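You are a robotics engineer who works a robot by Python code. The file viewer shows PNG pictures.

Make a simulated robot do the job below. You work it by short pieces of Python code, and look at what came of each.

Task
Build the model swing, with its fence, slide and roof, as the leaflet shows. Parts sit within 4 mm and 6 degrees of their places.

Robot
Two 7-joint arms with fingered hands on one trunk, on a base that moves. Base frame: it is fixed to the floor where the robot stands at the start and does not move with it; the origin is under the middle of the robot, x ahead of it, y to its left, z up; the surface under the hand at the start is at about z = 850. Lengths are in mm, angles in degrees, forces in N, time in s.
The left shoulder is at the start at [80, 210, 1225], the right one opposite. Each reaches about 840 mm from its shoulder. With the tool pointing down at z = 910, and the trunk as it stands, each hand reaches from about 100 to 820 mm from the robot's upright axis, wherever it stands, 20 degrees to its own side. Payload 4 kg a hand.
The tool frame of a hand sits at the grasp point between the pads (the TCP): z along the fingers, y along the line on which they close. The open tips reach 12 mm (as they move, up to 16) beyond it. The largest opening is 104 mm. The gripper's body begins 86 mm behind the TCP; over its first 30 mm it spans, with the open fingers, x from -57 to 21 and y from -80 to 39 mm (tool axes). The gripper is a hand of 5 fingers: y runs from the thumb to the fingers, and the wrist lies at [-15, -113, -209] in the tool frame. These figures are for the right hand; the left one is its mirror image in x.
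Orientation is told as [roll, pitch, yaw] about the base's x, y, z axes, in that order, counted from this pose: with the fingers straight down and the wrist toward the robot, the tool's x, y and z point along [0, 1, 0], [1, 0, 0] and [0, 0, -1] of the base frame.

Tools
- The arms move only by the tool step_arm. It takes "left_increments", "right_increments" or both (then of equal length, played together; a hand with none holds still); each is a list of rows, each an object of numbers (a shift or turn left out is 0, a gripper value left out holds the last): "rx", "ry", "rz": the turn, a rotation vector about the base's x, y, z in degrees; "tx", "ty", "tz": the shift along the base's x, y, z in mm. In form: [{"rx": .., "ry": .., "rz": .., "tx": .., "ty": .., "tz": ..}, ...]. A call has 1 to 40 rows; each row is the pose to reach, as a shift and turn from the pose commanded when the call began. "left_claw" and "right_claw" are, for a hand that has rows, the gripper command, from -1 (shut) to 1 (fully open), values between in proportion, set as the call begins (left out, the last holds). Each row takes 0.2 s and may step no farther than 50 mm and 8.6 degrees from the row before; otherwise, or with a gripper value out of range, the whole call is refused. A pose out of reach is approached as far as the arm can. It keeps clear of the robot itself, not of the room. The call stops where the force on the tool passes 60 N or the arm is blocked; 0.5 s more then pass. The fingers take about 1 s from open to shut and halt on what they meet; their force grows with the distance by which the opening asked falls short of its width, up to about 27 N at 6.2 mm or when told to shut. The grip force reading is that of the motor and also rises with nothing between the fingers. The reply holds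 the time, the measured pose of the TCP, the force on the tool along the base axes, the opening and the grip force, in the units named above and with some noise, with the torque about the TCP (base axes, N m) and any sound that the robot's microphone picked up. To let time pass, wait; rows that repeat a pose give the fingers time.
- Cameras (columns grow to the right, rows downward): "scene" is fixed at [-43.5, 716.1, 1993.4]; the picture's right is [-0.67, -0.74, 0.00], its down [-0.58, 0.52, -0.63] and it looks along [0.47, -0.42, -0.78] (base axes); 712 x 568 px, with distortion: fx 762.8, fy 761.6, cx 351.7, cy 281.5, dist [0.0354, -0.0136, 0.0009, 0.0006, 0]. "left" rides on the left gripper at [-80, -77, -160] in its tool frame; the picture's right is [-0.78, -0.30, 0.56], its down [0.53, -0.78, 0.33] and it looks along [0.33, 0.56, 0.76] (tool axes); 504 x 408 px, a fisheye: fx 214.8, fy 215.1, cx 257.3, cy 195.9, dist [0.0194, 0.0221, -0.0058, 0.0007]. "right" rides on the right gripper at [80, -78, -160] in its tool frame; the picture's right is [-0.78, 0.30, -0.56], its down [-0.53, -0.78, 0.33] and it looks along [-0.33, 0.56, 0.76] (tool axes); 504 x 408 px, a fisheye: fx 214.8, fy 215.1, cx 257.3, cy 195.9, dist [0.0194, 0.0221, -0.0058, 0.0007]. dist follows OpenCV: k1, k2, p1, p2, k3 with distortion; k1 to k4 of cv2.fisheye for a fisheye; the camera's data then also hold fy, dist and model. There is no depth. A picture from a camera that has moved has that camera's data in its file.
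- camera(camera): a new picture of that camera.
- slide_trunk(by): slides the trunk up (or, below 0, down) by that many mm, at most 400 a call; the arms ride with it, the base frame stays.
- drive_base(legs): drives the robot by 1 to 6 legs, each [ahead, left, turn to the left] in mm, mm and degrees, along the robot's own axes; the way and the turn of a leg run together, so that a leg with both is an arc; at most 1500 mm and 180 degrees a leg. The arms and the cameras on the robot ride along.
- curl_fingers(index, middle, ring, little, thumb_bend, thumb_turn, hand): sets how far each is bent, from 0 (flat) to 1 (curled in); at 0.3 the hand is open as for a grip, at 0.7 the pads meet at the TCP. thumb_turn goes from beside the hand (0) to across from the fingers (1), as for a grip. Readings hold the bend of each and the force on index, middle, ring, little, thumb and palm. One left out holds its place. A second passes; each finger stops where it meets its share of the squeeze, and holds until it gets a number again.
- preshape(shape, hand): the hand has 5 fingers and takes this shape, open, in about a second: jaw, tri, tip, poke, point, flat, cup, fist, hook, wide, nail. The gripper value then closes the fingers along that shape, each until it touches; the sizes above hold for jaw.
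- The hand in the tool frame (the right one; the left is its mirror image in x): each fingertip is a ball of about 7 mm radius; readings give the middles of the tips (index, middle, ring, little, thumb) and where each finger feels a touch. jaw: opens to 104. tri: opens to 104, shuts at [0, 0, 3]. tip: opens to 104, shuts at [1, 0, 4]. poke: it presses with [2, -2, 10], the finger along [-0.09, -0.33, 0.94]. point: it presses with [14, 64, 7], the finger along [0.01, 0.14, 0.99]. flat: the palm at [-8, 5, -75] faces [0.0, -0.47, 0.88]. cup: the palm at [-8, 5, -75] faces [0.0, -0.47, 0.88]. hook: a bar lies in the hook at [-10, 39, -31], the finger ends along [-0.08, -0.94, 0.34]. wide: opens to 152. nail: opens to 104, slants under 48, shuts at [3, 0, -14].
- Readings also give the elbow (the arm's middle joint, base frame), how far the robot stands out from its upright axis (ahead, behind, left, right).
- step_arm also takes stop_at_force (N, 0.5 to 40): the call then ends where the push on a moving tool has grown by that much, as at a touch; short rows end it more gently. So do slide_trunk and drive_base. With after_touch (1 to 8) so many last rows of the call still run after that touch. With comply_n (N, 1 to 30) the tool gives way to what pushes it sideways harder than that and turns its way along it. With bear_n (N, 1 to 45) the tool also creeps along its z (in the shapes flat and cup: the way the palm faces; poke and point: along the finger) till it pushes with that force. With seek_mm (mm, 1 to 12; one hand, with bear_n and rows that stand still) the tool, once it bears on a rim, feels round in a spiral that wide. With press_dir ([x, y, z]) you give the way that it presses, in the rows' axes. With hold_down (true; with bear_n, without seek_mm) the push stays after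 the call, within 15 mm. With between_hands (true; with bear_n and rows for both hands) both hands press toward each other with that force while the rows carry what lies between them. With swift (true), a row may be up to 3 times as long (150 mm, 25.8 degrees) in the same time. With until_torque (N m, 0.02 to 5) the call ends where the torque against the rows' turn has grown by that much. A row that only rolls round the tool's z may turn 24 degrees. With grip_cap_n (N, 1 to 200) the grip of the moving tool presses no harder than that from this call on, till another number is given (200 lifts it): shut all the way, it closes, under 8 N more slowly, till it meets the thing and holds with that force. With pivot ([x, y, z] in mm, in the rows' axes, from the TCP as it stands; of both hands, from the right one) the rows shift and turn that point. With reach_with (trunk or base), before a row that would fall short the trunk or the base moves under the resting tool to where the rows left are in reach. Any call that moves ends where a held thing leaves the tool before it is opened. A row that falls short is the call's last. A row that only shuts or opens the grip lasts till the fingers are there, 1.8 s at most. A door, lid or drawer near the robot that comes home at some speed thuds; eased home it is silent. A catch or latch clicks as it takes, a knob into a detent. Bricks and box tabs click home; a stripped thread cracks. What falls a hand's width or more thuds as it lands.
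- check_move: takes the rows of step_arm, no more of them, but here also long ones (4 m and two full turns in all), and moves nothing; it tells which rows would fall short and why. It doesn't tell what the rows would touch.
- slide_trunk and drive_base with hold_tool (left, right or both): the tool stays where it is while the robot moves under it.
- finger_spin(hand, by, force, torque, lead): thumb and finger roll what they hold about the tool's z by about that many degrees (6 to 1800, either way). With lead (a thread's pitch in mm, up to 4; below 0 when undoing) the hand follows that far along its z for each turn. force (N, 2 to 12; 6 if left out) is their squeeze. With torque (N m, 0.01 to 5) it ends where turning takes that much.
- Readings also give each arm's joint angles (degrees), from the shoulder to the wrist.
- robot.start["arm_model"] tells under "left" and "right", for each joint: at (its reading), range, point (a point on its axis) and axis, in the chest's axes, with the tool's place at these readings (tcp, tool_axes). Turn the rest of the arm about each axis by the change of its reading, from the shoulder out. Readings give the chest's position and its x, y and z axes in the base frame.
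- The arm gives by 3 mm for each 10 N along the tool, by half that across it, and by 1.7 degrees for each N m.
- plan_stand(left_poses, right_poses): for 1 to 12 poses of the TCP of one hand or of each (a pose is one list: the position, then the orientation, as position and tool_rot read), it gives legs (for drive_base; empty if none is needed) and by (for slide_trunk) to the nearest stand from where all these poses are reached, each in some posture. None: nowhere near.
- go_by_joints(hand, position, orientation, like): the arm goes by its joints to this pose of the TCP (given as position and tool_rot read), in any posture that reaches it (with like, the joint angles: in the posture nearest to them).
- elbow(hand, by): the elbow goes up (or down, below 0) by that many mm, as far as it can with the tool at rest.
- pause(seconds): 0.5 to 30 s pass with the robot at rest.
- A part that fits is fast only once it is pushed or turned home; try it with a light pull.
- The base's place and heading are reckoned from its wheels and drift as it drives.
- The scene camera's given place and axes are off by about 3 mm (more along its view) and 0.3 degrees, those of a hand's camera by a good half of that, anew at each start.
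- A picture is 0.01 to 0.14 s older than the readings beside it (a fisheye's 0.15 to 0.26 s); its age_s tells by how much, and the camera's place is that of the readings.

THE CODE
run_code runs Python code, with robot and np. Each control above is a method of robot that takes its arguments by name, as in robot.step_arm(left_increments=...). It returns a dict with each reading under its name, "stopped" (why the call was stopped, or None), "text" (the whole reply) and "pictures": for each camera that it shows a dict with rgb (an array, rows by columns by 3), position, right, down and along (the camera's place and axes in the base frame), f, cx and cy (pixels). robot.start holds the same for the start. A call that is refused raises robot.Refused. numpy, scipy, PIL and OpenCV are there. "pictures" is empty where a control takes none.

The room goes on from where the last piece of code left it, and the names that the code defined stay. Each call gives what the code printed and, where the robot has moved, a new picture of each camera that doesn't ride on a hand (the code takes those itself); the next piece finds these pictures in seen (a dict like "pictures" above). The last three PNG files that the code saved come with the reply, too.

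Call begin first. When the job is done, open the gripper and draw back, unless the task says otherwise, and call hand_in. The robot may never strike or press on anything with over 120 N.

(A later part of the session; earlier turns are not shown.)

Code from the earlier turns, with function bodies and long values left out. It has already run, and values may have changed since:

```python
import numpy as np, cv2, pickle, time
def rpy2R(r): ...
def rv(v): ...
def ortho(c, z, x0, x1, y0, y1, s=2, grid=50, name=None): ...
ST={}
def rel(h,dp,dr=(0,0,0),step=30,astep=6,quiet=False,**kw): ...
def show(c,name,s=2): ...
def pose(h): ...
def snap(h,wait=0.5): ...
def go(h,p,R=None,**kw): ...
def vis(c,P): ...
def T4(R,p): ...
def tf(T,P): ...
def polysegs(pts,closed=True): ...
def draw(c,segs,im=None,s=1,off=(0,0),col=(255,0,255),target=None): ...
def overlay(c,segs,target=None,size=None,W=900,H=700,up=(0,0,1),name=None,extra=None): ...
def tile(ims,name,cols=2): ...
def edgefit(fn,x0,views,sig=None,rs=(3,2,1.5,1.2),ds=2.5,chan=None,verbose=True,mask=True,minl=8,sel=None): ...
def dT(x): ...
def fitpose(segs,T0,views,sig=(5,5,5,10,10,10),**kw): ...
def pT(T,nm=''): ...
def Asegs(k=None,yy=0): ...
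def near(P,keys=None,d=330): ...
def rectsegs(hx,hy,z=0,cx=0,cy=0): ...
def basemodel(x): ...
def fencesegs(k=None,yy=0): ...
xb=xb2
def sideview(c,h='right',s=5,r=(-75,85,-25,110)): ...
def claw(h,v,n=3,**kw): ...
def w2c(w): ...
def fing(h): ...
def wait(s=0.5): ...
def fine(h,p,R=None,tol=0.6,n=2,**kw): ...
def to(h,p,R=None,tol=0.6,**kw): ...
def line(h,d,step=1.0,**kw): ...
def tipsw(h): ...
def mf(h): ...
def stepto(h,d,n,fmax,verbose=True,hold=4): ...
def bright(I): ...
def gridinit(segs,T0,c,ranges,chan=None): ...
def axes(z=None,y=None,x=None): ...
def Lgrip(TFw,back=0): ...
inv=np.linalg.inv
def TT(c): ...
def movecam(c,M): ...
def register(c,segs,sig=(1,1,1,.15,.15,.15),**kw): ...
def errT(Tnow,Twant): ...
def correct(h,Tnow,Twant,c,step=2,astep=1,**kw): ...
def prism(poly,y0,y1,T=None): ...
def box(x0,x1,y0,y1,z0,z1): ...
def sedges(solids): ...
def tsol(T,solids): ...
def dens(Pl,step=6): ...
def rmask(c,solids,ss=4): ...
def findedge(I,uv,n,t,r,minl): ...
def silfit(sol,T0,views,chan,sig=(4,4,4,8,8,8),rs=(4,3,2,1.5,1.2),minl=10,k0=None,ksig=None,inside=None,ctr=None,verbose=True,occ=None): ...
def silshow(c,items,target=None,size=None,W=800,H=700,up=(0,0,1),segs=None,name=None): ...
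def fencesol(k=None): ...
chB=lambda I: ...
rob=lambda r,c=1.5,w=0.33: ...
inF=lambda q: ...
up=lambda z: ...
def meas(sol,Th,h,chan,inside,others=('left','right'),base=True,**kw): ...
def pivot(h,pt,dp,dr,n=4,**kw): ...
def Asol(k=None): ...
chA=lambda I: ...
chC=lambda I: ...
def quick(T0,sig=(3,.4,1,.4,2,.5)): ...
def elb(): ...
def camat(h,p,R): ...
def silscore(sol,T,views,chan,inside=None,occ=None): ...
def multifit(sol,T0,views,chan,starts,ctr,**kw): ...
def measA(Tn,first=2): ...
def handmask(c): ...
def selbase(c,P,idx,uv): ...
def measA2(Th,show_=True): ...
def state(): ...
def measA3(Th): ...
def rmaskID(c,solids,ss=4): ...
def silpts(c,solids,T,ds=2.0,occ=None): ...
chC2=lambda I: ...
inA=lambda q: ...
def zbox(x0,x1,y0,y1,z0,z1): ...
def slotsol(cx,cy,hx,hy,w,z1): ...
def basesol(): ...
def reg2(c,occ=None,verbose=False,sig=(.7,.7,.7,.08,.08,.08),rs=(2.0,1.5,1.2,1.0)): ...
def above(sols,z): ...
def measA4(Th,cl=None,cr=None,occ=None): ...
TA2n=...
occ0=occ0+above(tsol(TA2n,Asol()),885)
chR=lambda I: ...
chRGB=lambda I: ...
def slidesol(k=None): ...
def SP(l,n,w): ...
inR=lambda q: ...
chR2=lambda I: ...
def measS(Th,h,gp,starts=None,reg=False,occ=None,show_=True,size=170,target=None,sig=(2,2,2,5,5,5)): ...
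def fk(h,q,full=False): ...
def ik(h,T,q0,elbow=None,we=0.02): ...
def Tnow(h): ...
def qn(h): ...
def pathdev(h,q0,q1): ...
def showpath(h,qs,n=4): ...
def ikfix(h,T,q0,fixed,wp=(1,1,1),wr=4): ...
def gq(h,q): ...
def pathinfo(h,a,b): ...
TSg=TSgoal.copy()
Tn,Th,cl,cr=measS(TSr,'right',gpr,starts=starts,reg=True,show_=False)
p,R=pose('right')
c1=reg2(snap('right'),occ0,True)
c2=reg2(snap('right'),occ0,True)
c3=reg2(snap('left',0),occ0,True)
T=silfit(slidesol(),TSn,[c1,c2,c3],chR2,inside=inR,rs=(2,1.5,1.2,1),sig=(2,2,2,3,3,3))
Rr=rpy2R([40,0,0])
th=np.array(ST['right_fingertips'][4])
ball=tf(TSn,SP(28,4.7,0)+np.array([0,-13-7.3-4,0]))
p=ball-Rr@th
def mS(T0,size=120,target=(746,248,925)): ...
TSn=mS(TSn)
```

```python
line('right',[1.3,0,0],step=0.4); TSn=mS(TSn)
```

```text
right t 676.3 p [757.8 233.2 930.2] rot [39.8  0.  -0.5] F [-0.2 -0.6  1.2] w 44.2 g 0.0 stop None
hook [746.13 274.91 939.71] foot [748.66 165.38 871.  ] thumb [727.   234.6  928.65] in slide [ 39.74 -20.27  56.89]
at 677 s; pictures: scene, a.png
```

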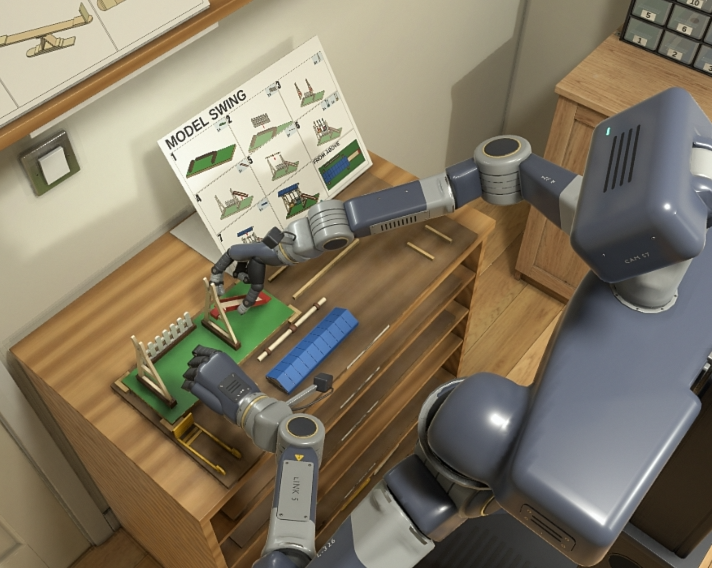

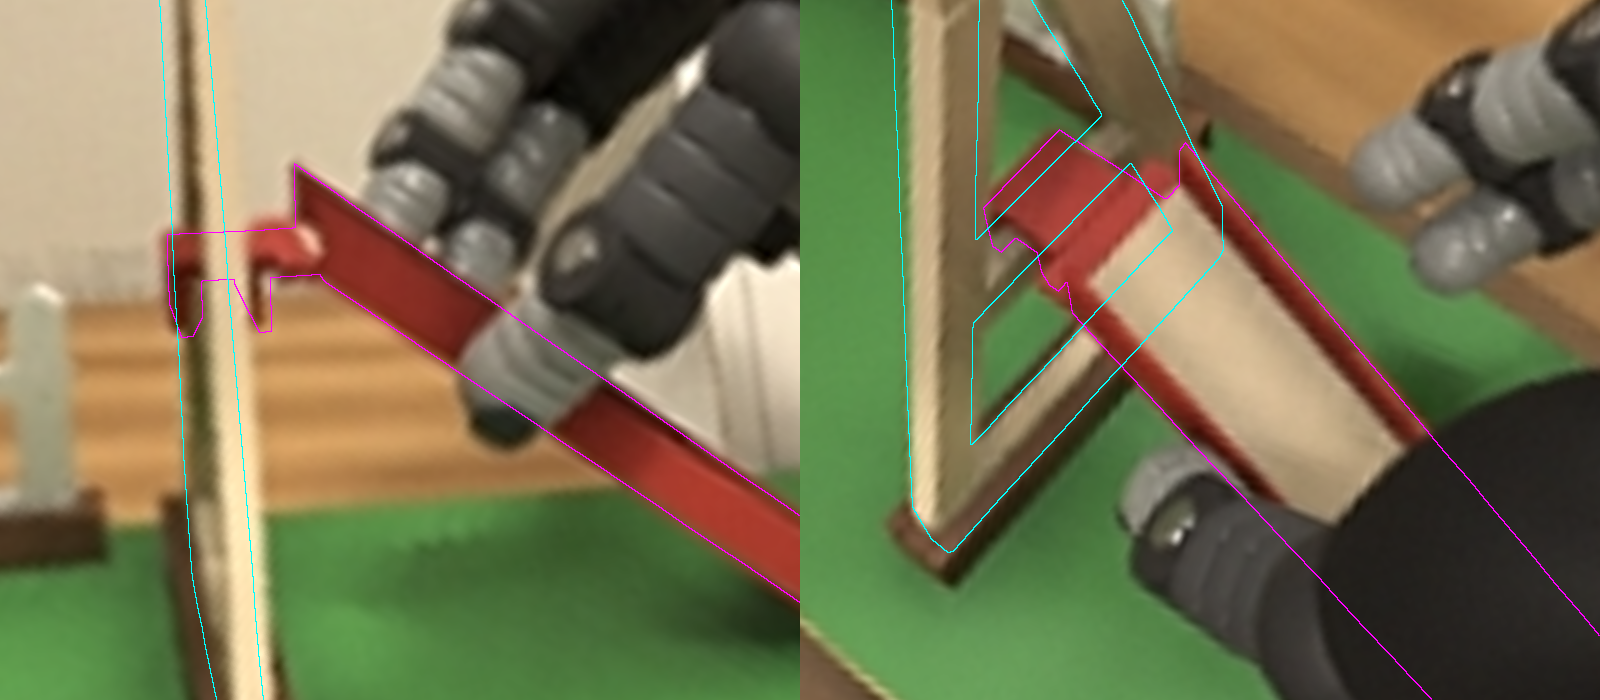

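```python
line('right',[-6,0,0],step=1.5); p,R=pose('right'); rel('right',-R[:,2]*45,step=10)
go('right',[690,150,1000],[25,-20,0],step=20); c2=reg2(snap('right'),occ0,True)
go('right',[670,170,950],[0,-20,0],step=20); c4=reg2(snap('right'),occ0,True); c3=reg2(snap('left',0),occ0,True)
TSn=silfit(slidesol(),TSn,[c2,c3,c4],chR2,inside=inR,rs=(2,1.5,1.2,1),sig=(2,2,2,3,3,3)); print('hook',tf(TSn,[0,0,68]),'foot',tf(TSn,[110,0,0]))
tile([ortho(c,867,620,720,70,300,s=5,grid=10) for c in (c2,c4)],'a.png',cols=1); show(c4,'b.png')
```

```text
right t 678.0 p [752.1 235.1 930.4] rot [39.8  0.  -0.3] F [-0.3 -0.1 -0.4] w 44.2 g 0.1 stop None
right t 679.5 p [753.6 205.9 966.1] rot [39.8  0.  -0.3] F [ 0.9  0.1 -0.7] w 44.2 g 0.0 stop None
right t 681.2 p [688.3 149.  998.1] rot [ 25.2 -19.9  -0.1] F [0.  0.3 0.7] w 44.2 g 0.0 stop None
reg [ 0.89  0.19  0.22  0.04 -0.06  0.02] 330 119 0.19086504977347085
right t 683.2 p [669.1 170.1 951.3] rot [ -0.2 -20.3   0.1] F [-1.9  0.1  0.7] w 44.2 g 0.1 stop None
reg [ 0.76  0.25  0.24  0.04 -0.02  0.01] 329 105 0.1658201443689037
reg [ 0.02  0.12  0.2   0.06 -0.03 -0.01] 327 103 0.1693918319352572
sil [-0.5   0.29  0.43  0.89 -0.01 -0.4   0.03] n [143, 366, 203] med [0.17, 0.16, 0.14] sd [0.13 0.25 0.14 0.46 0.11 0.39]
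hook [746.34 275.41 940.13] foot [749.17 165.88 871.43]
at 684 s; pictures: scene, a.png, b.png
```

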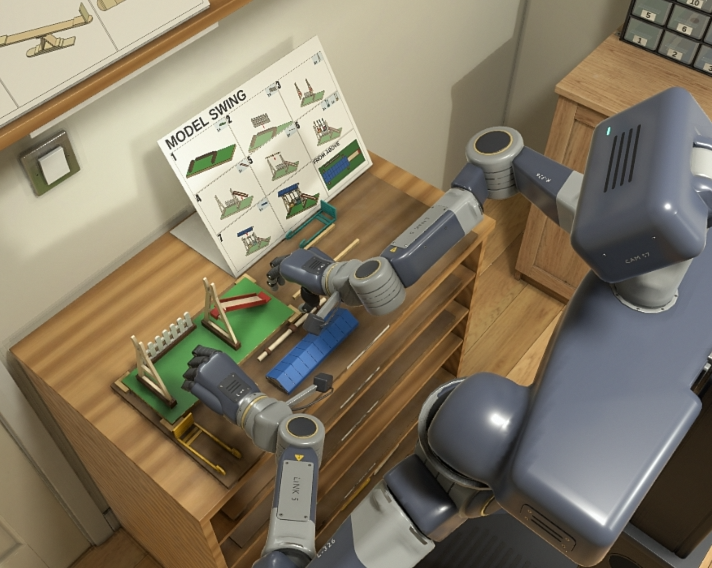

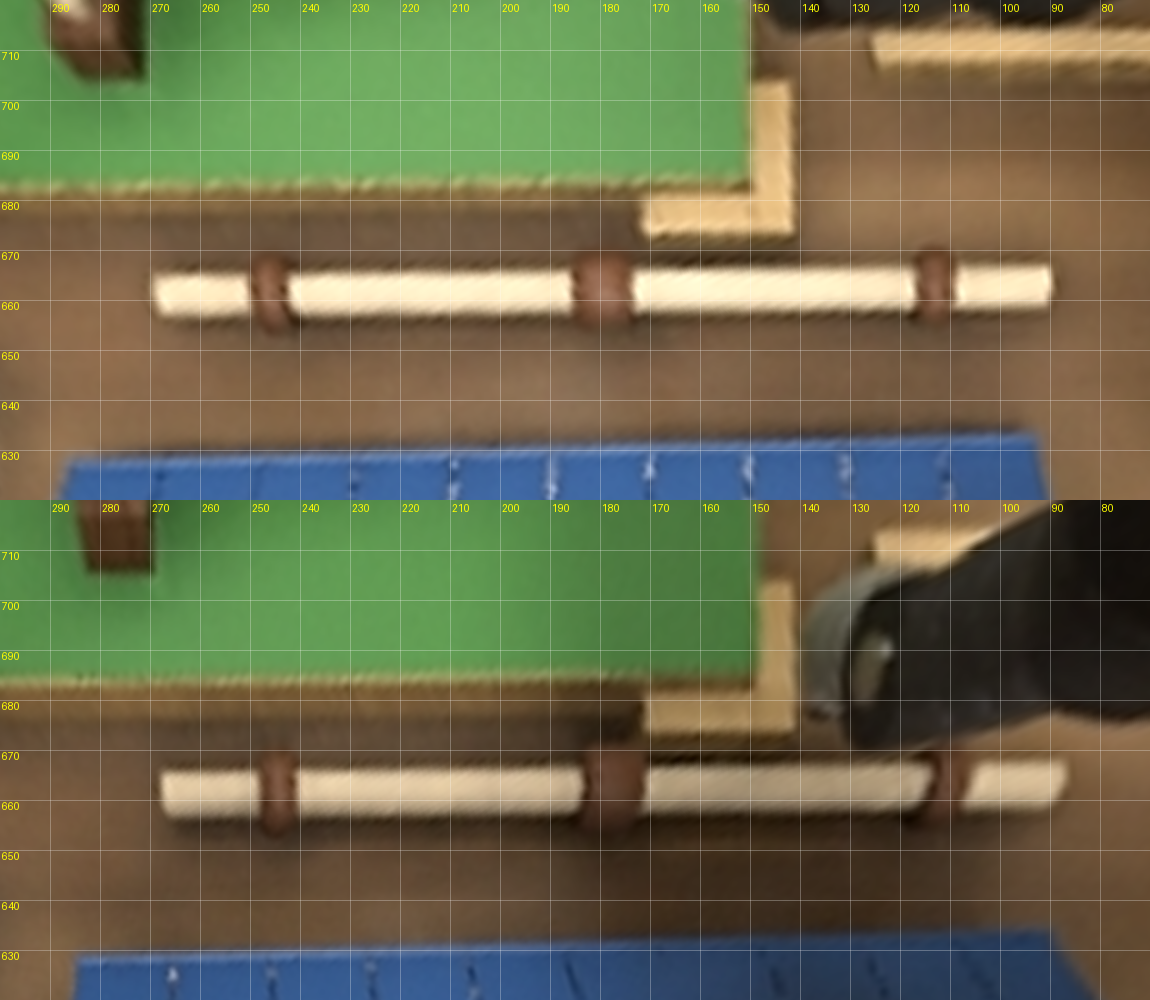

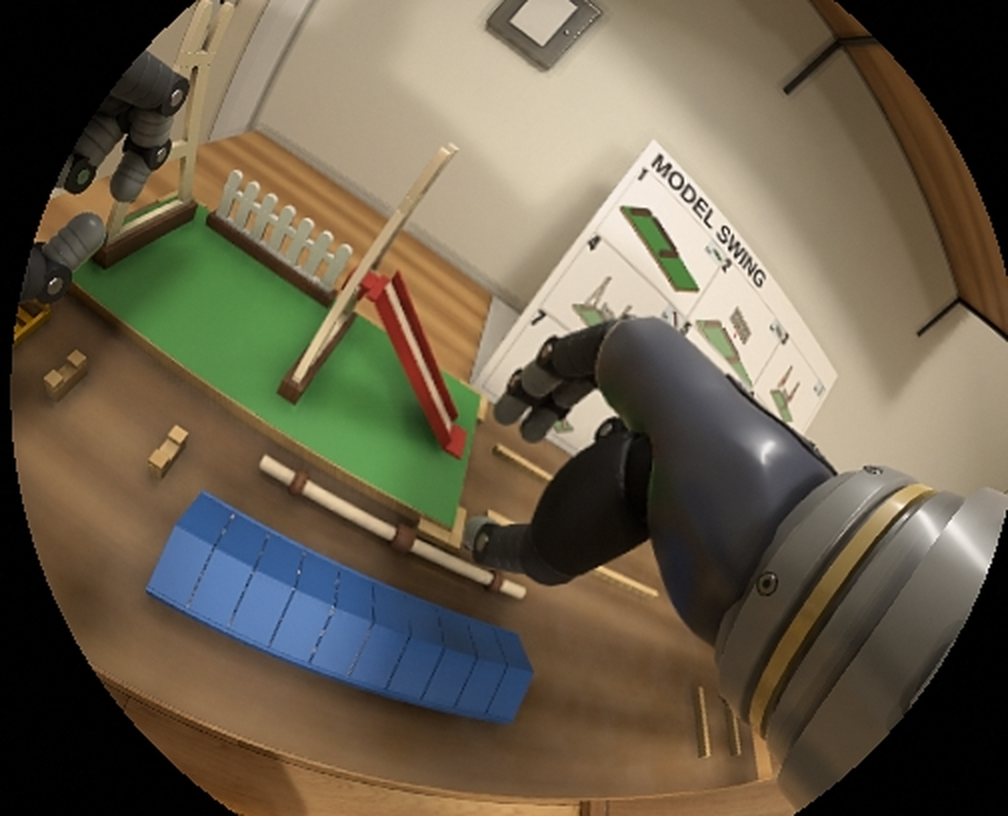

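```python
def cyl(r,y0,y1,n=20): return prism([(r*np.cos(a),r*np.sin(a)) for a in (np.arange(n)+.5)*2*np.pi/n],y0,y1)
def beamsol(k=None):
    L,r=(90,4) if k is None else k
    return [cyl(r,-L,L)]
def collars(yc=66,w=3,wc=5,r=7): return [cyl(r,-yc-w,-yc+w),cyl(r,-wc,wc),cyl(r,yc-w,yc+w)]
TBm=T4(rv([0,0,0.6]),[662,179,867.3])
chW=lambda I: I.mean(-1)
INNER=False
TBm,kb=silfit(beamsol,TBm,[c2,c3,c4],chW,k0=[90,4],ksig=[2,.3],rs=(3,2,1.5,1.2,1),sig=(3,3,3,1,.01,3),ctr=np.zeros(3),occ=tsol(TBm,collars(66,4,6,7.5)))
pT(TBm); print(kb)
tile([silshow(c,[(beamsol(kb)+collars(),TBm)],size=200,W=1300,H=420,up=(1,0,0) if c is not c3 else (0,0,1)) for c in (c2,c3,c4)],'a.png',cols=1)
```

```text
sil [-0.84  0.13  1.33  0.06 -0.    0.02 87.71  3.62  0.18] n [468, 289, 424] med [0.11, 0.12, 0.11] sd [0.1  0.22 0.15 0.18 0.01 0.12]
 o [661.16 179.12 868.63] X [1.0, 0.011, 0.0] Y [-0.011, 1.0, 0.001] Z [0.0, -0.001, 1.0]
[87.71  3.62]
at 684 s; pictures: a.png
```

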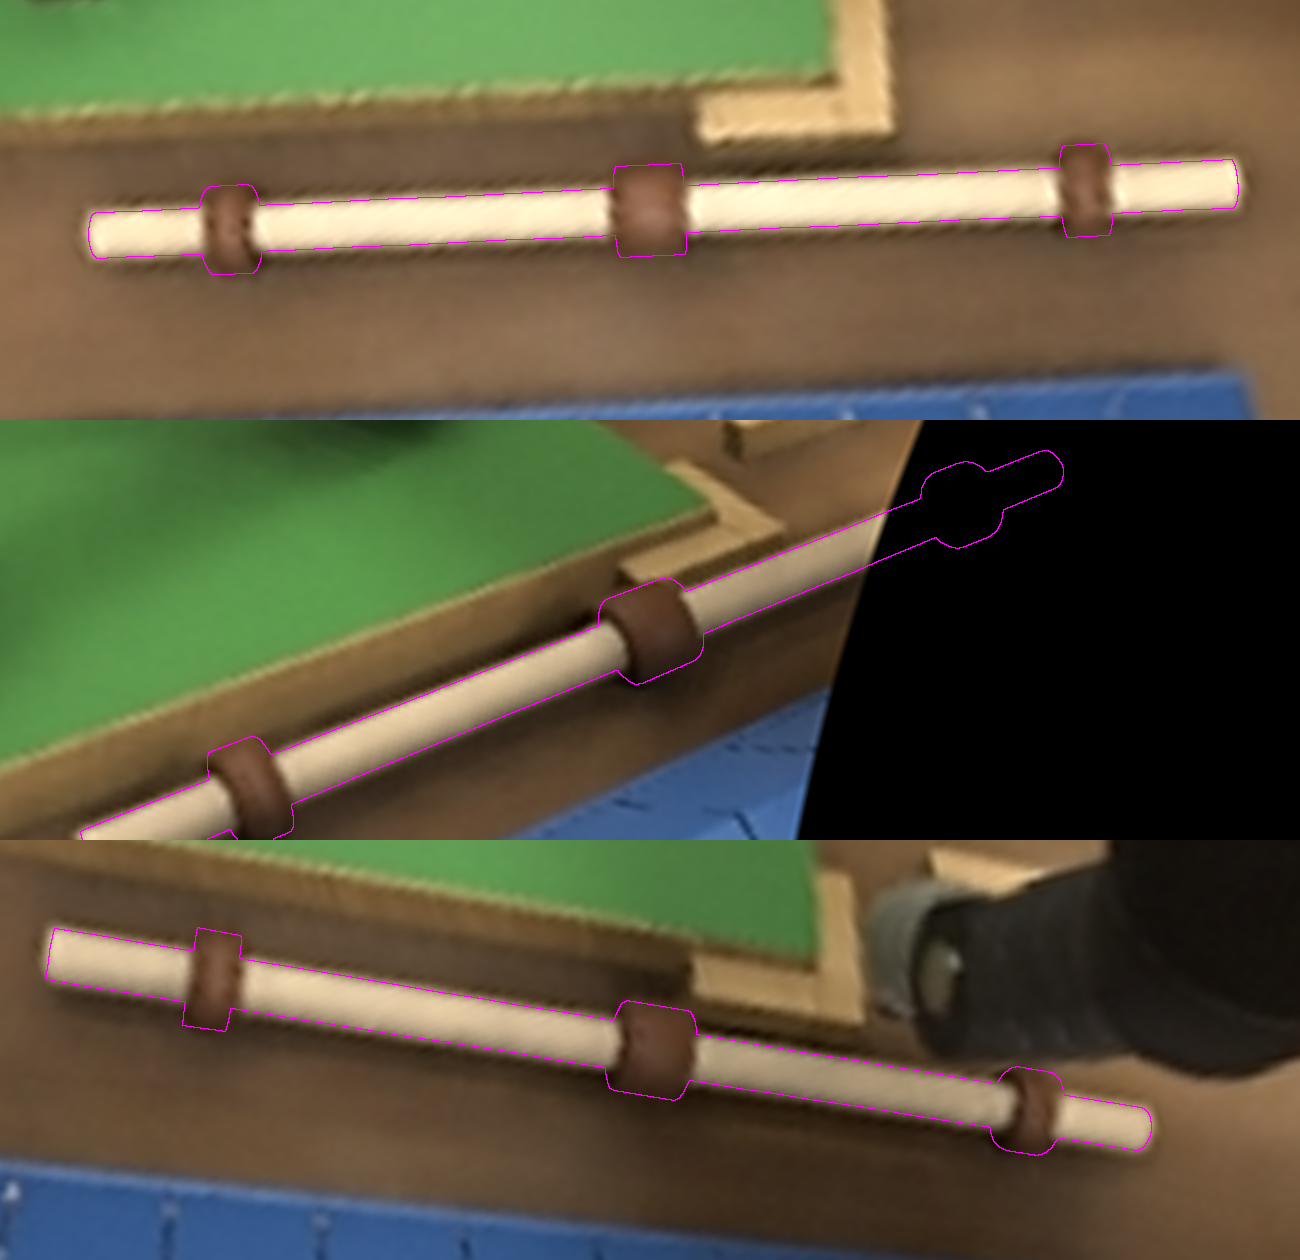

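```python
INNER=True
print(np.round(basemodel(xb)[-4:],1))
TBm[2,3]=868.0
claw('right',w2c(15),4); fing('right')
tp=np.array(ST['right_fingertips']); fy=(tp[0,1]+tp[1,1])/2
Rg=rpy2R([0,0,0.6]); g=tf(TBm,[0,33,0]); pg=np.array([g[0]+10.4-fy,g[1],875.9]); print(g,pg)
go('right',pg+[0,0,60],Rg,step=20)
c=to('right',pg+[0,0,16],Rg,step=8); cr=reg2(c,occ0,True); cl=reg2(snap('left',0),occ0,True)
print(tf(TT(cr),ST['right_fingertips']))
def balls(h,c,r=7.3,idx=(0,1,4)):
    P=tf(TT(c),ST[h+'_fingertips']); S=[]
    for i in idx:
        for ax in range(3):
            a=np.linspace(0,2*np.pi,13); Q=np.zeros((13,3)); Q[:,(ax+1)%3]=r*np.cos(a); Q[:,(ax+2)%3]=r*np.sin(a); S+=polysegs(Q+P[i],False)
    return S
tile([silshow(c,[(beamsol(kb)+collars(),TBm)],target=g+[0,0,10],size=90,segs=balls('right',cr)) for c in (cl,cr)],'a.png')
```

```text
[[[681.9 147.2 872.3]
  [811.7 148.6 872.3]]

 [[811.7 148.6 872.3]
  [808.4 450.8 872.3]]

 [[808.4 450.8 872.3]
  [678.7 449.4 872.3]]

 [[678.7 449.4 872.3]
  [681.9 147.2 872.3]]]
w 13.6 g 0.1 tips [[9.8, 14.8, 3.9], [-8.7, 14.6, 3.9], [-24.8, -7.8, -54.3], [-36.9, -8.7, -60.4], [-0.4, -15.9, 3.6]] ff [0.0, 0.1, 0.1, 0.1, 0.0, 0.1]
[660.8  212.12 868.03] [656.5  212.12 875.9 ]
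right t 687.7 p [657.5 211.2 933.5] rot [-0.   0.2  0.5] F [ 0.8 -0.8 -0.1] w 13.6 g 0.0 stop None
right at [655.67 213.35 891.43] [0.16 0.01 0.43] err [ 0.83 -1.23  0.47]
reg [0.4  0.86 0.18 0.08 0.02 0.04] 360 85 0.17059007333950604
reg [-0.04 -0.02  0.22  0.05 -0.03 -0.02] 334 88 0.21926196075396592
[[669.98 222.12 887.49]
 [669.9  203.61 887.46]
 [647.61 187.28 945.64]
 [646.79 175.16 951.72]
 [639.35 211.71 887.77]]
at 693 s; pictures: scene, a.png
```

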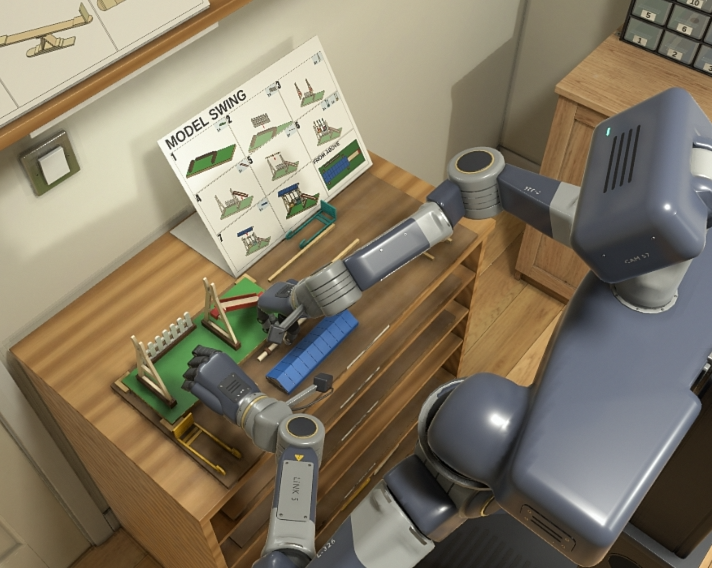

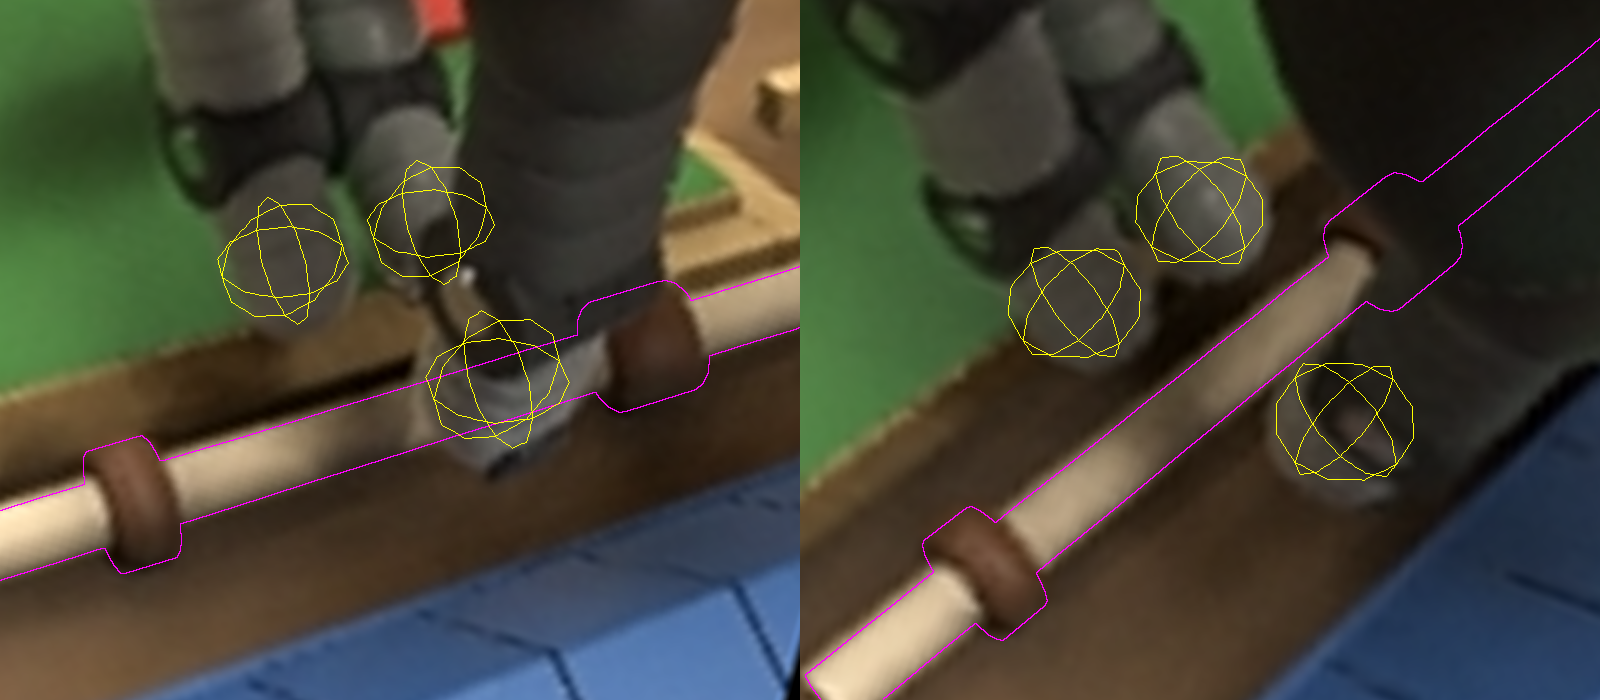

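```python
rel('right',[1.2,0,-9],step=3,quiet=True); f0=mf('right')
r=line('right',[0,0,-5],step=0.7,stop_at_force=2.5); print(mf('right'))
r=stepto('right',[0,0,-0.5],8,1.2)
cr=reg2(snap('right'),occ0,True); cl=reg2(snap('left',0),occ0,True)
print(cr['TP'],tf(TT(cr),ST['right_fingertips'])[[0,1,4]]); fing('right')
tile([silshow(c,[(beamsol(kb)+collars(),TBm)],target=g+[0,0,5],size=90,segs=balls('right',cr)) for c in (cl,cr)],'a.png')
```

```text
right t 696.3 p [658.2 212.2 878.5] rot [0.2 0.  0.4] F [-0.9 -1.5  1.3] w 13.6 g 0.0 stop stopped in row 8 (right hand): the force on the tool changed by as much as was asked; the commanded pose now lies on the row's line, as far along as the tool got
[ 0.02 -0.16  0.43]
0 [657.84 212.21 877.8 ] F [0.25 1.38 0.73] w 14.4 ff [0.0, 3.2, 0.0, 0.0, 0.0, 0.0] 
1 [657.24 211.59 878.3 ] F [0.48 0.6  1.46] w 14.0 ff [0.1, 3.0, 0.0, 0.1, 0.1, 0.0] 
reg [ 0.44  0.01 -0.49  0.    0.05  0.04] 315 90 0.1542789964590049
reg [ 0.14  0.08  0.28  0.06 -0.04  0.  ] 338 88 0.18506663718872185
[657.14 211.33 878.42] [[671.91 221.2  874.59]
 [671.79 202.9  874.66]
 [641.25 210.86 874.76]]
w 14.0 g 0.0 tips [[9.8, 14.8, 3.9], [-8.5, 14.6, 3.8], [-24.8, -7.8, -54.3], [-36.9, -8.7, -60.4], [-0.4, -15.9, 3.6]] ff [0.0, 3.1, 0.1, 0.0, 0.0, 0.0]
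at 699 s; pictures: scene, a.png
```

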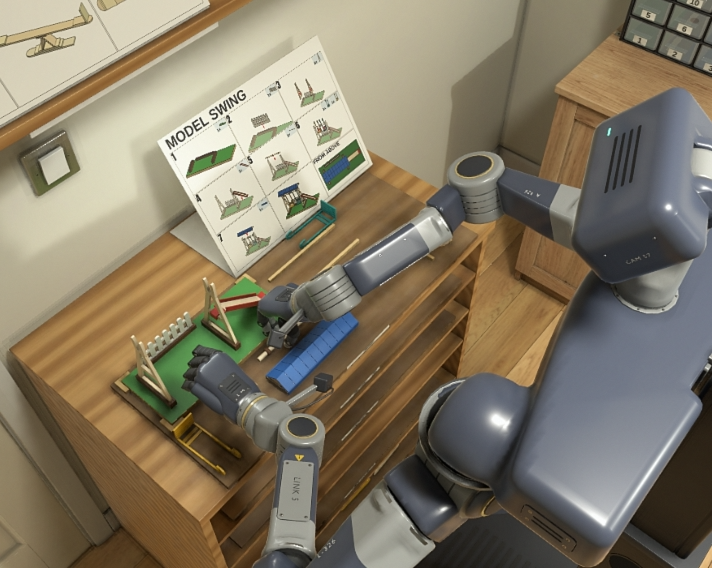

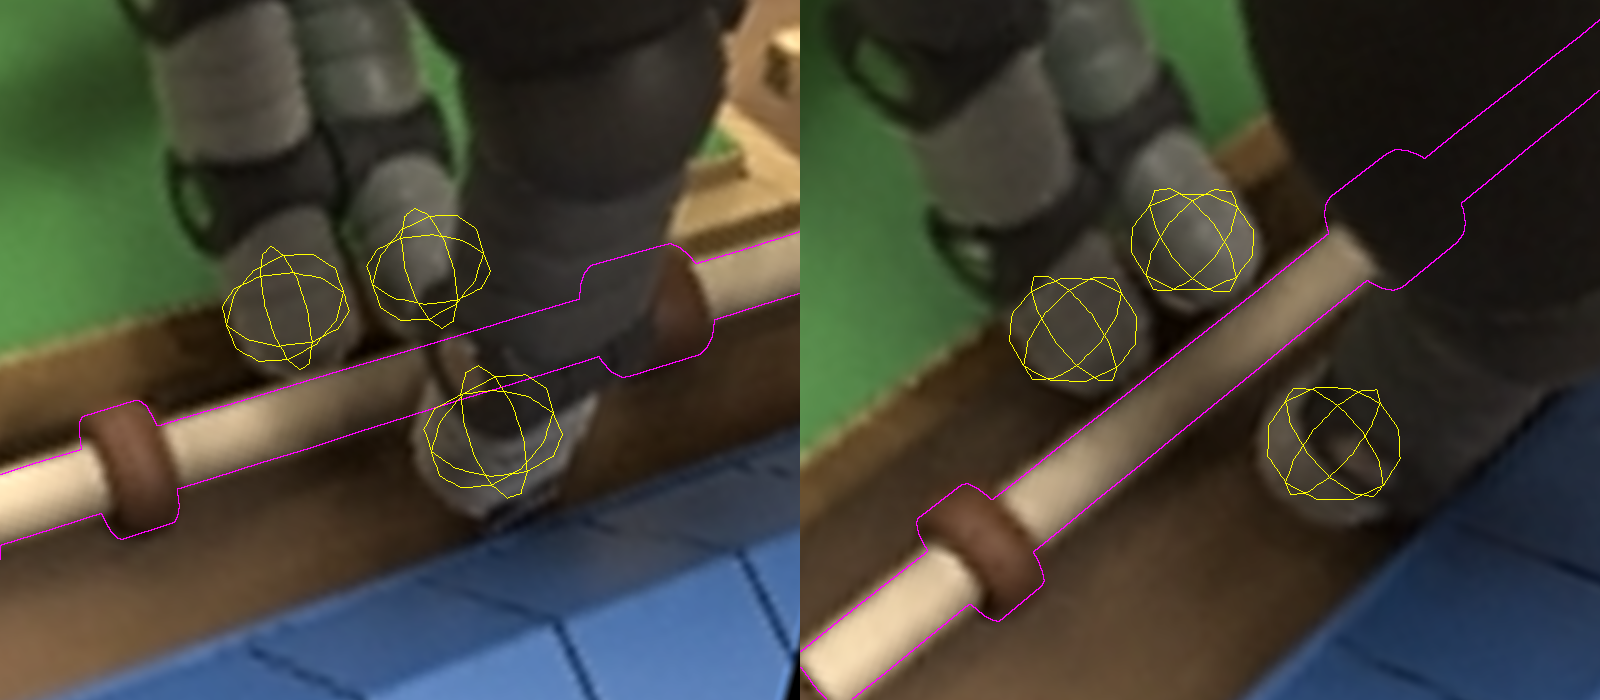

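```python
print(ST['right_touch'])
rel('right',[-2.2,0,0.3],step=0.5); fing('right'); print(ST['right_touch'], mf('right'))
r=stepto('right',[0,0,-0.5],8,1.0); print(ST['right_touch'])
cr=reg2(snap('right'),occ0,True); cl=reg2(snap('left',0),occ0,True)
print(cr['TP'],tf(TT(cr),ST['right_fingertips'])[[0,1,4]]); fing('right')
tile([silshow(c,[(beamsol(kb)+collars(),TBm)],target=g+[0,0,5],size=90,segs=balls('right',cr)) for c in (cl,cr)],'a.png')
```

```text
[None, [-7.7, 24.1, 5.4], None, None, None]
right t 701.0 p [656.7 211.6 877.6] rot [ 0.2 -0.1  0.5] F [-1.  -0.1  0.3] w 14.9 g 0.0 stop None
w 14.9 g 0.0 tips [[9.8, 14.8, 3.9], [-9.5, 14.5, 4.1], [-24.8, -7.8, -54.3], [-36.9, -8.7, -60.4], [-0.4, -15.9, 3.6]] ff [0.0, 1.0, 0.1, 0.0, 0.0, 0.0]
[None, [-7.8, 26.4, 5.2], None, None, None] [-1.16 -1.02  2.96]
0 [656.99 211.22 877.4 ] F [-0.17  0.22  0.  ] w 14.4 ff [0.0, 0.6, 0.0, 0.0, 0.0, 0.0] 
1 [655.67 211.91 877.6 ] F [-0.57 -0.24  0.37] w 13.5 ff [0.0, 1.1, 0.0, 0.0, 0.0, 0.0] 
2 [655.4  212.15 877.2 ] F [-0.9  -0.32  1.14] w 14.4 ff [0.0, 1.7, 0.0, 0.1, 0.0, 0.1] 
[None, [-9.1, 27.1, 2.9], None, None, None]
reg [0.7  0.05 0.6  0.04 0.   0.04] 344 87 0.16909317712558394
reg [ 0.18 -0.06  0.29  0.04 -0.03  0.  ] 323 85 0.2234812122735938
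[654.56 212.29 876.6 ] [[669.3  222.21 872.75]
 [668.73 203.8  872.8 ]
 [638.67 211.79 872.97]]
w 14.3 g 0.2 tips [[9.8, 14.8, 3.9], [-8.6, 14.1, 3.8], [-24.8, -7.8, -54.3], [-36.9, -8.7, -60.4], [-0.4, -15.9, 3.6]] ff [0.0, 1.8, 0.0, 0.0, 0.0, 0.1]
at 705 s; pictures: scene, a.png
```

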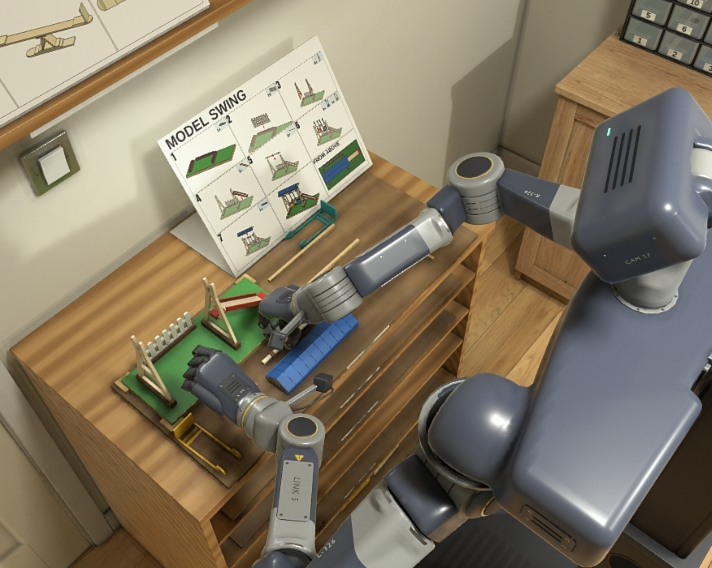

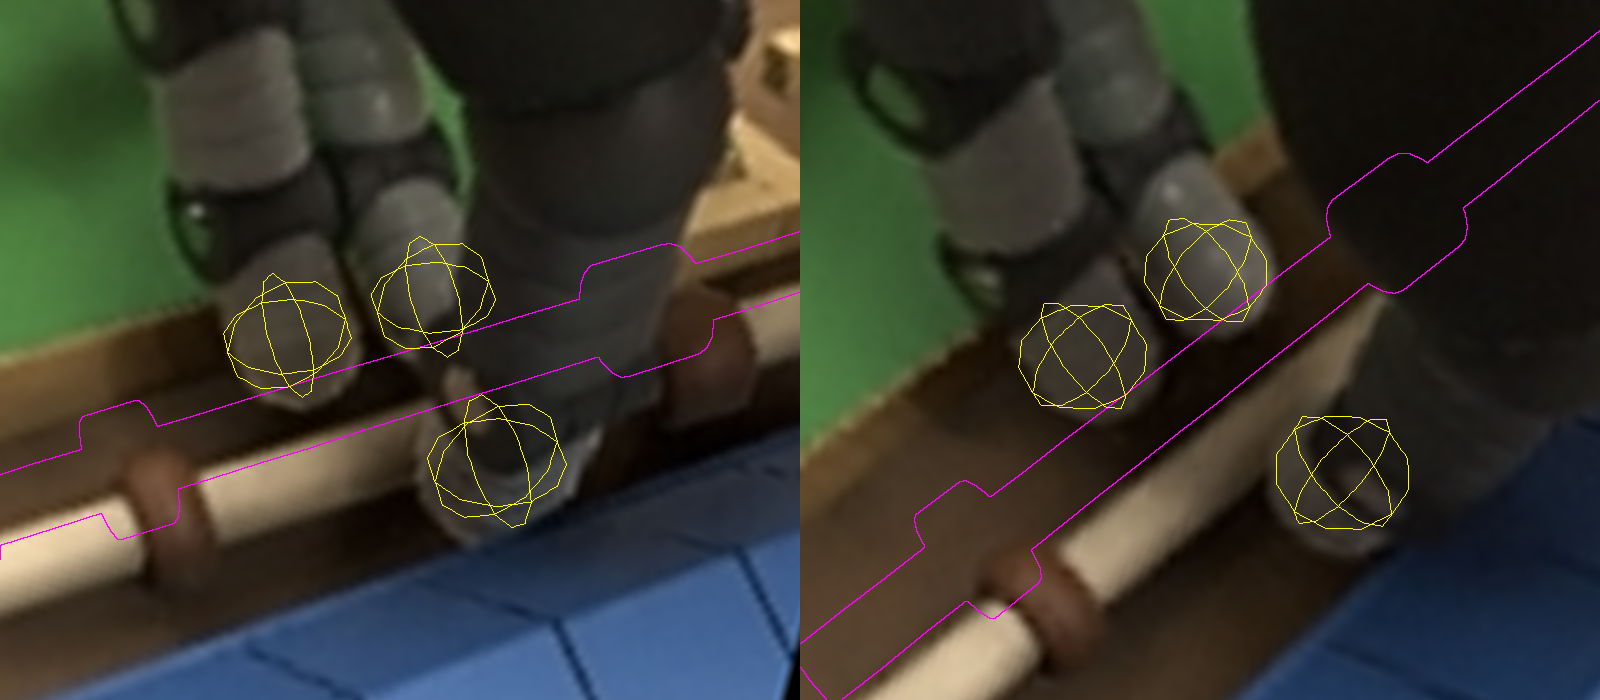

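```python
claw('right',w2c(10),4,grip_cap_n=6); fing('right'); print(ST['right_touch'])
rel('right',[-1.5,0,0],step=0.5); fing('right')
r=stepto('right',[0,0,-0.5],8,1.2); print(ST['right_touch'])
cr=reg2(snap('right'),occ0,True); cl=reg2(snap('left',0),occ0,True)
print(cr['TP'],tf(TT(cr),ST['right_fingertips'])[[0,1,4]]); fing('right')
tile([silshow(c,[(beamsol(kb)+collars(),T4(np.eye(3),[-8,0,0])@TBm)],target=g+[0,0,5],size=90,segs=balls('right',cr)) for c in (cl,cr)],'a.png')
```

```text
w 9.1 g 1.9 tips [[8.4, 9.7, 2.9], [-9.0, 11.1, 3.6], [-25.0, -7.0, -59.7], [-36.6, -6.8, -66.2], [0.0, -10.0, 2.9]] ff [0.1, 0.0, 0.0, 0.0, 0.2, 0.0]
[None, [-8.8, 26.4, 2.6], None, None, None]
right t 708.4 p [654.  211.8 876.4] rot [ 0.3 -0.1  0.4] F [0.6 1.1 1. ] w 8.4 g 1.5 stop None
w 8.4 g 1.5 tips [[9.1, 9.6, 2.7], [-8.8, 9.4, 3.3], [-25.4, -5.8, -62.3], [-35.7, -5.7, -68.1], [0.0, -8.3, 2.0]] ff [0.9, 0.5, 0.0, 0.0, 0.9, 0.0]
0 [654.2  212.22 876.2 ] F [0. 0. 0.] w 10.1 ff [0.0, 0.0, 0.0, 0.1, 0.0, 0.0] stopped in row 1 (right hand): the held thing left the tool; the commanded pose is now the measured one
[[9.2, 4.7, 4.9], [-9.3, 3.3, 4.3], None, None, [-0.3, -3.0, 5.2]]
reg [ 0.58 -0.32  0.34  0.02 -0.    0.02] 342 86 0.18722776677117087
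reg [ 0.16 -0.01  0.33  0.05 -0.03  0.  ] 325 85 0.2001765682422705
[653.21 212.17 875.5 ] [[663.65 221.55 872.05]
 [665.38 203.56 871.38]
 [640.12 211.89 872.27]]
w 10.1 g 0.0 tips [[9.3, 10.5, 3.5], [-8.7, 12.1, 4.1], [-25.1, -7.7, -56.3], [-35.6, -7.7, -61.9], [-0.2, -13.1, 3.2]] ff [0.0, 0.1, 0.0, 0.0, 0.0, 0.0]
at 711 s; pictures: scene, a.png
```

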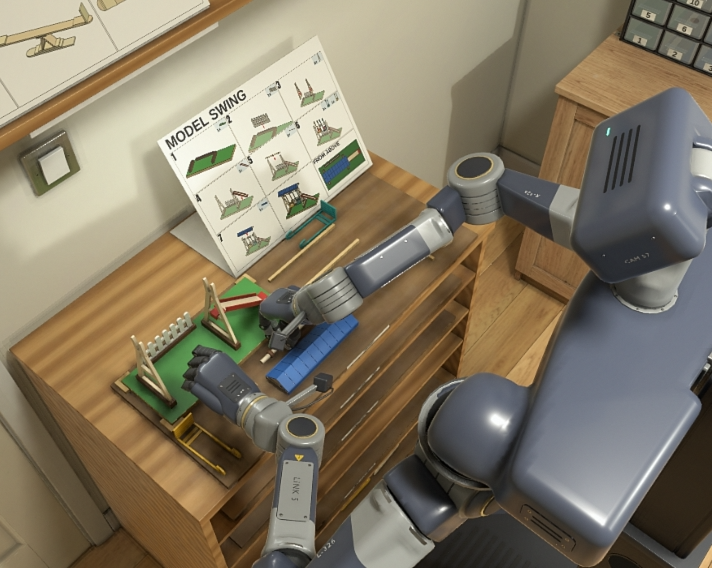

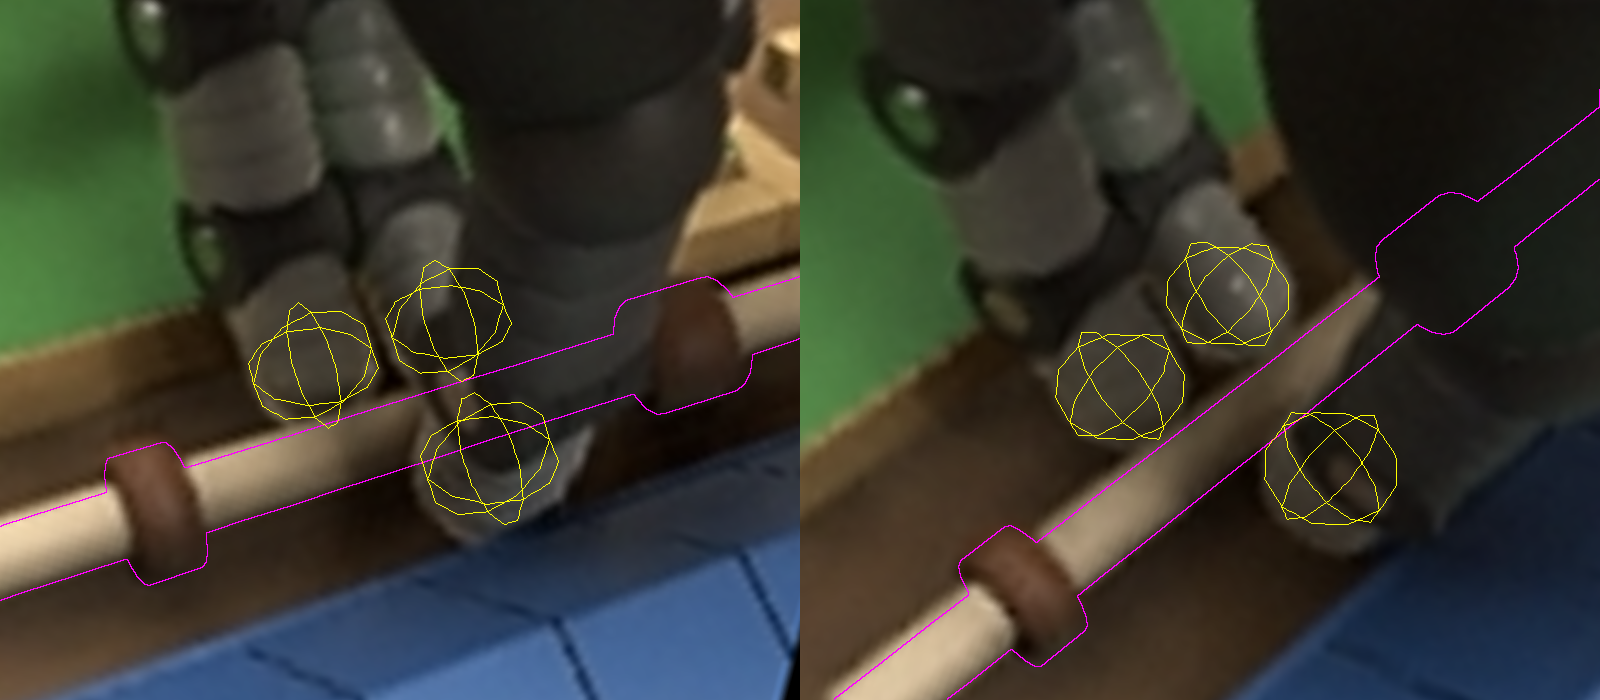

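```python
r=stepto('right',[0,0,-0.6],8,1.0); print(ST['right_touch'])
fing('right')
```

```text
0 [654.   212.25 875.8 ] F [0.62 0.19 1.13] w 10.1 ff [0.0, 1.4, 0.0, 0.1, 0.0, 0.0] 
[None, [-7.4, 27.8, 2.0], None, None, None]
w 10.1 g 0.1 tips [[9.3, 10.5, 3.5], [-8.7, 12.1, 4.1], [-25.1, -7.7, -56.3], [-35.6, -7.7, -61.9], [-0.2, -13.1, 3.2]] ff [0.0, 1.4, 0.0, 0.1, 0.0, 0.0]
at 712 s; pictures: scene
```

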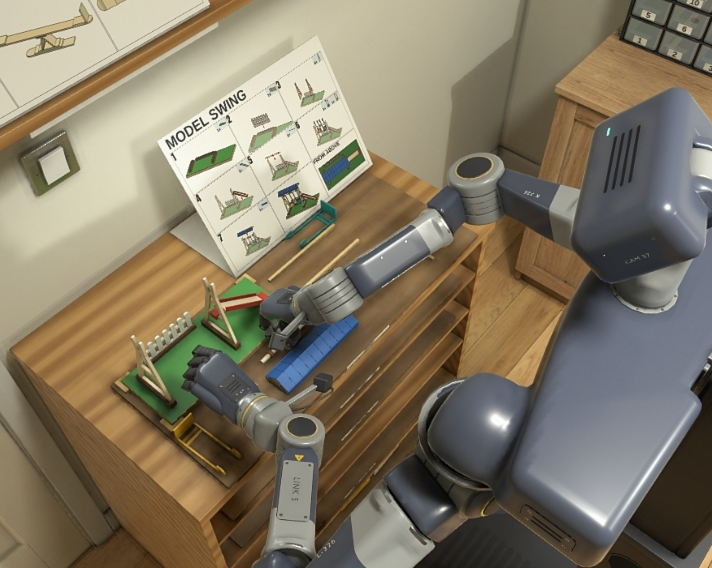

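```python
rel('right',[-2.5,0,0],step=0.5); fing('right')
r=stepto('right',[0,0,-0.6],8,1.0); print(ST['right_touch'])
cr=reg2(snap('right'),occ0,True); cl=reg2(snap('left',0),occ0,True)
print(cr['TP'],tf(TT(cr),ST['right_fingertips'])[[0,1,4]]); fing('right')
tile([silshow(c,[(beamsol(kb)+collars(),T4(np.eye(3),[-10,0,0])@TBm)],target=g+[-10,0,5],size=90,segs=balls('right',cr)) for c in (cl,cr)],'a.png')
```

```text
right t 713.7 p [652.5 212.4 875.6] rot [ 0.3 -0.1  0.4] F [-0.2  0.5 -0.5] w 10.7 g 0.1 stop None
w 10.7 g 0.1 tips [[9.3, 10.5, 3.5], [-8.4, 12.9, 4.2], [-25.1, -7.7, -56.3], [-35.6, -7.7, -61.9], [-0.2, -13.1, 3.2]] ff [0.1, 0.1, 0.1, 0.0, 0.2, 0.1]
0 [652.05 212.02 875.1 ] F [0.02 0.19 0.43] w 9.1 ff [0.1, 0.1, 0.1, 0.1, 0.3, 0.0] 
1 [652.51 211.65 873.8 ] F [-0.23 -0.05  1.02] w 10.4 ff [0.1, 1.0, 0.0, 0.1, 0.2, 0.0] 
[None, [-7.9, 30.6, 1.7], None, None, None]
reg [ 1.48 -0.08  0.28  0.03 -0.02  0.01] 343 88 0.19237558446435923
reg [ 0.14 -0.04  0.33  0.04 -0.03  0.01] 328 85 0.21527294526410018
[650.53 211.82 873.49] [[660.96 221.21 870.04]
 [662.3  202.92 869.77]
 [637.44 211.53 870.27]]
w 10.1 g 0.0 tips [[9.3, 10.5, 3.5], [-9.0, 11.7, 3.7], [-25.1, -7.7, -56.3], [-35.6, -7.7, -61.9], [-0.2, -13.1, 3.2]] ff [0.0, 1.1, 0.0, 0.0, 0.0, 0.1]
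at 717 s; pictures: scene, a.png
```

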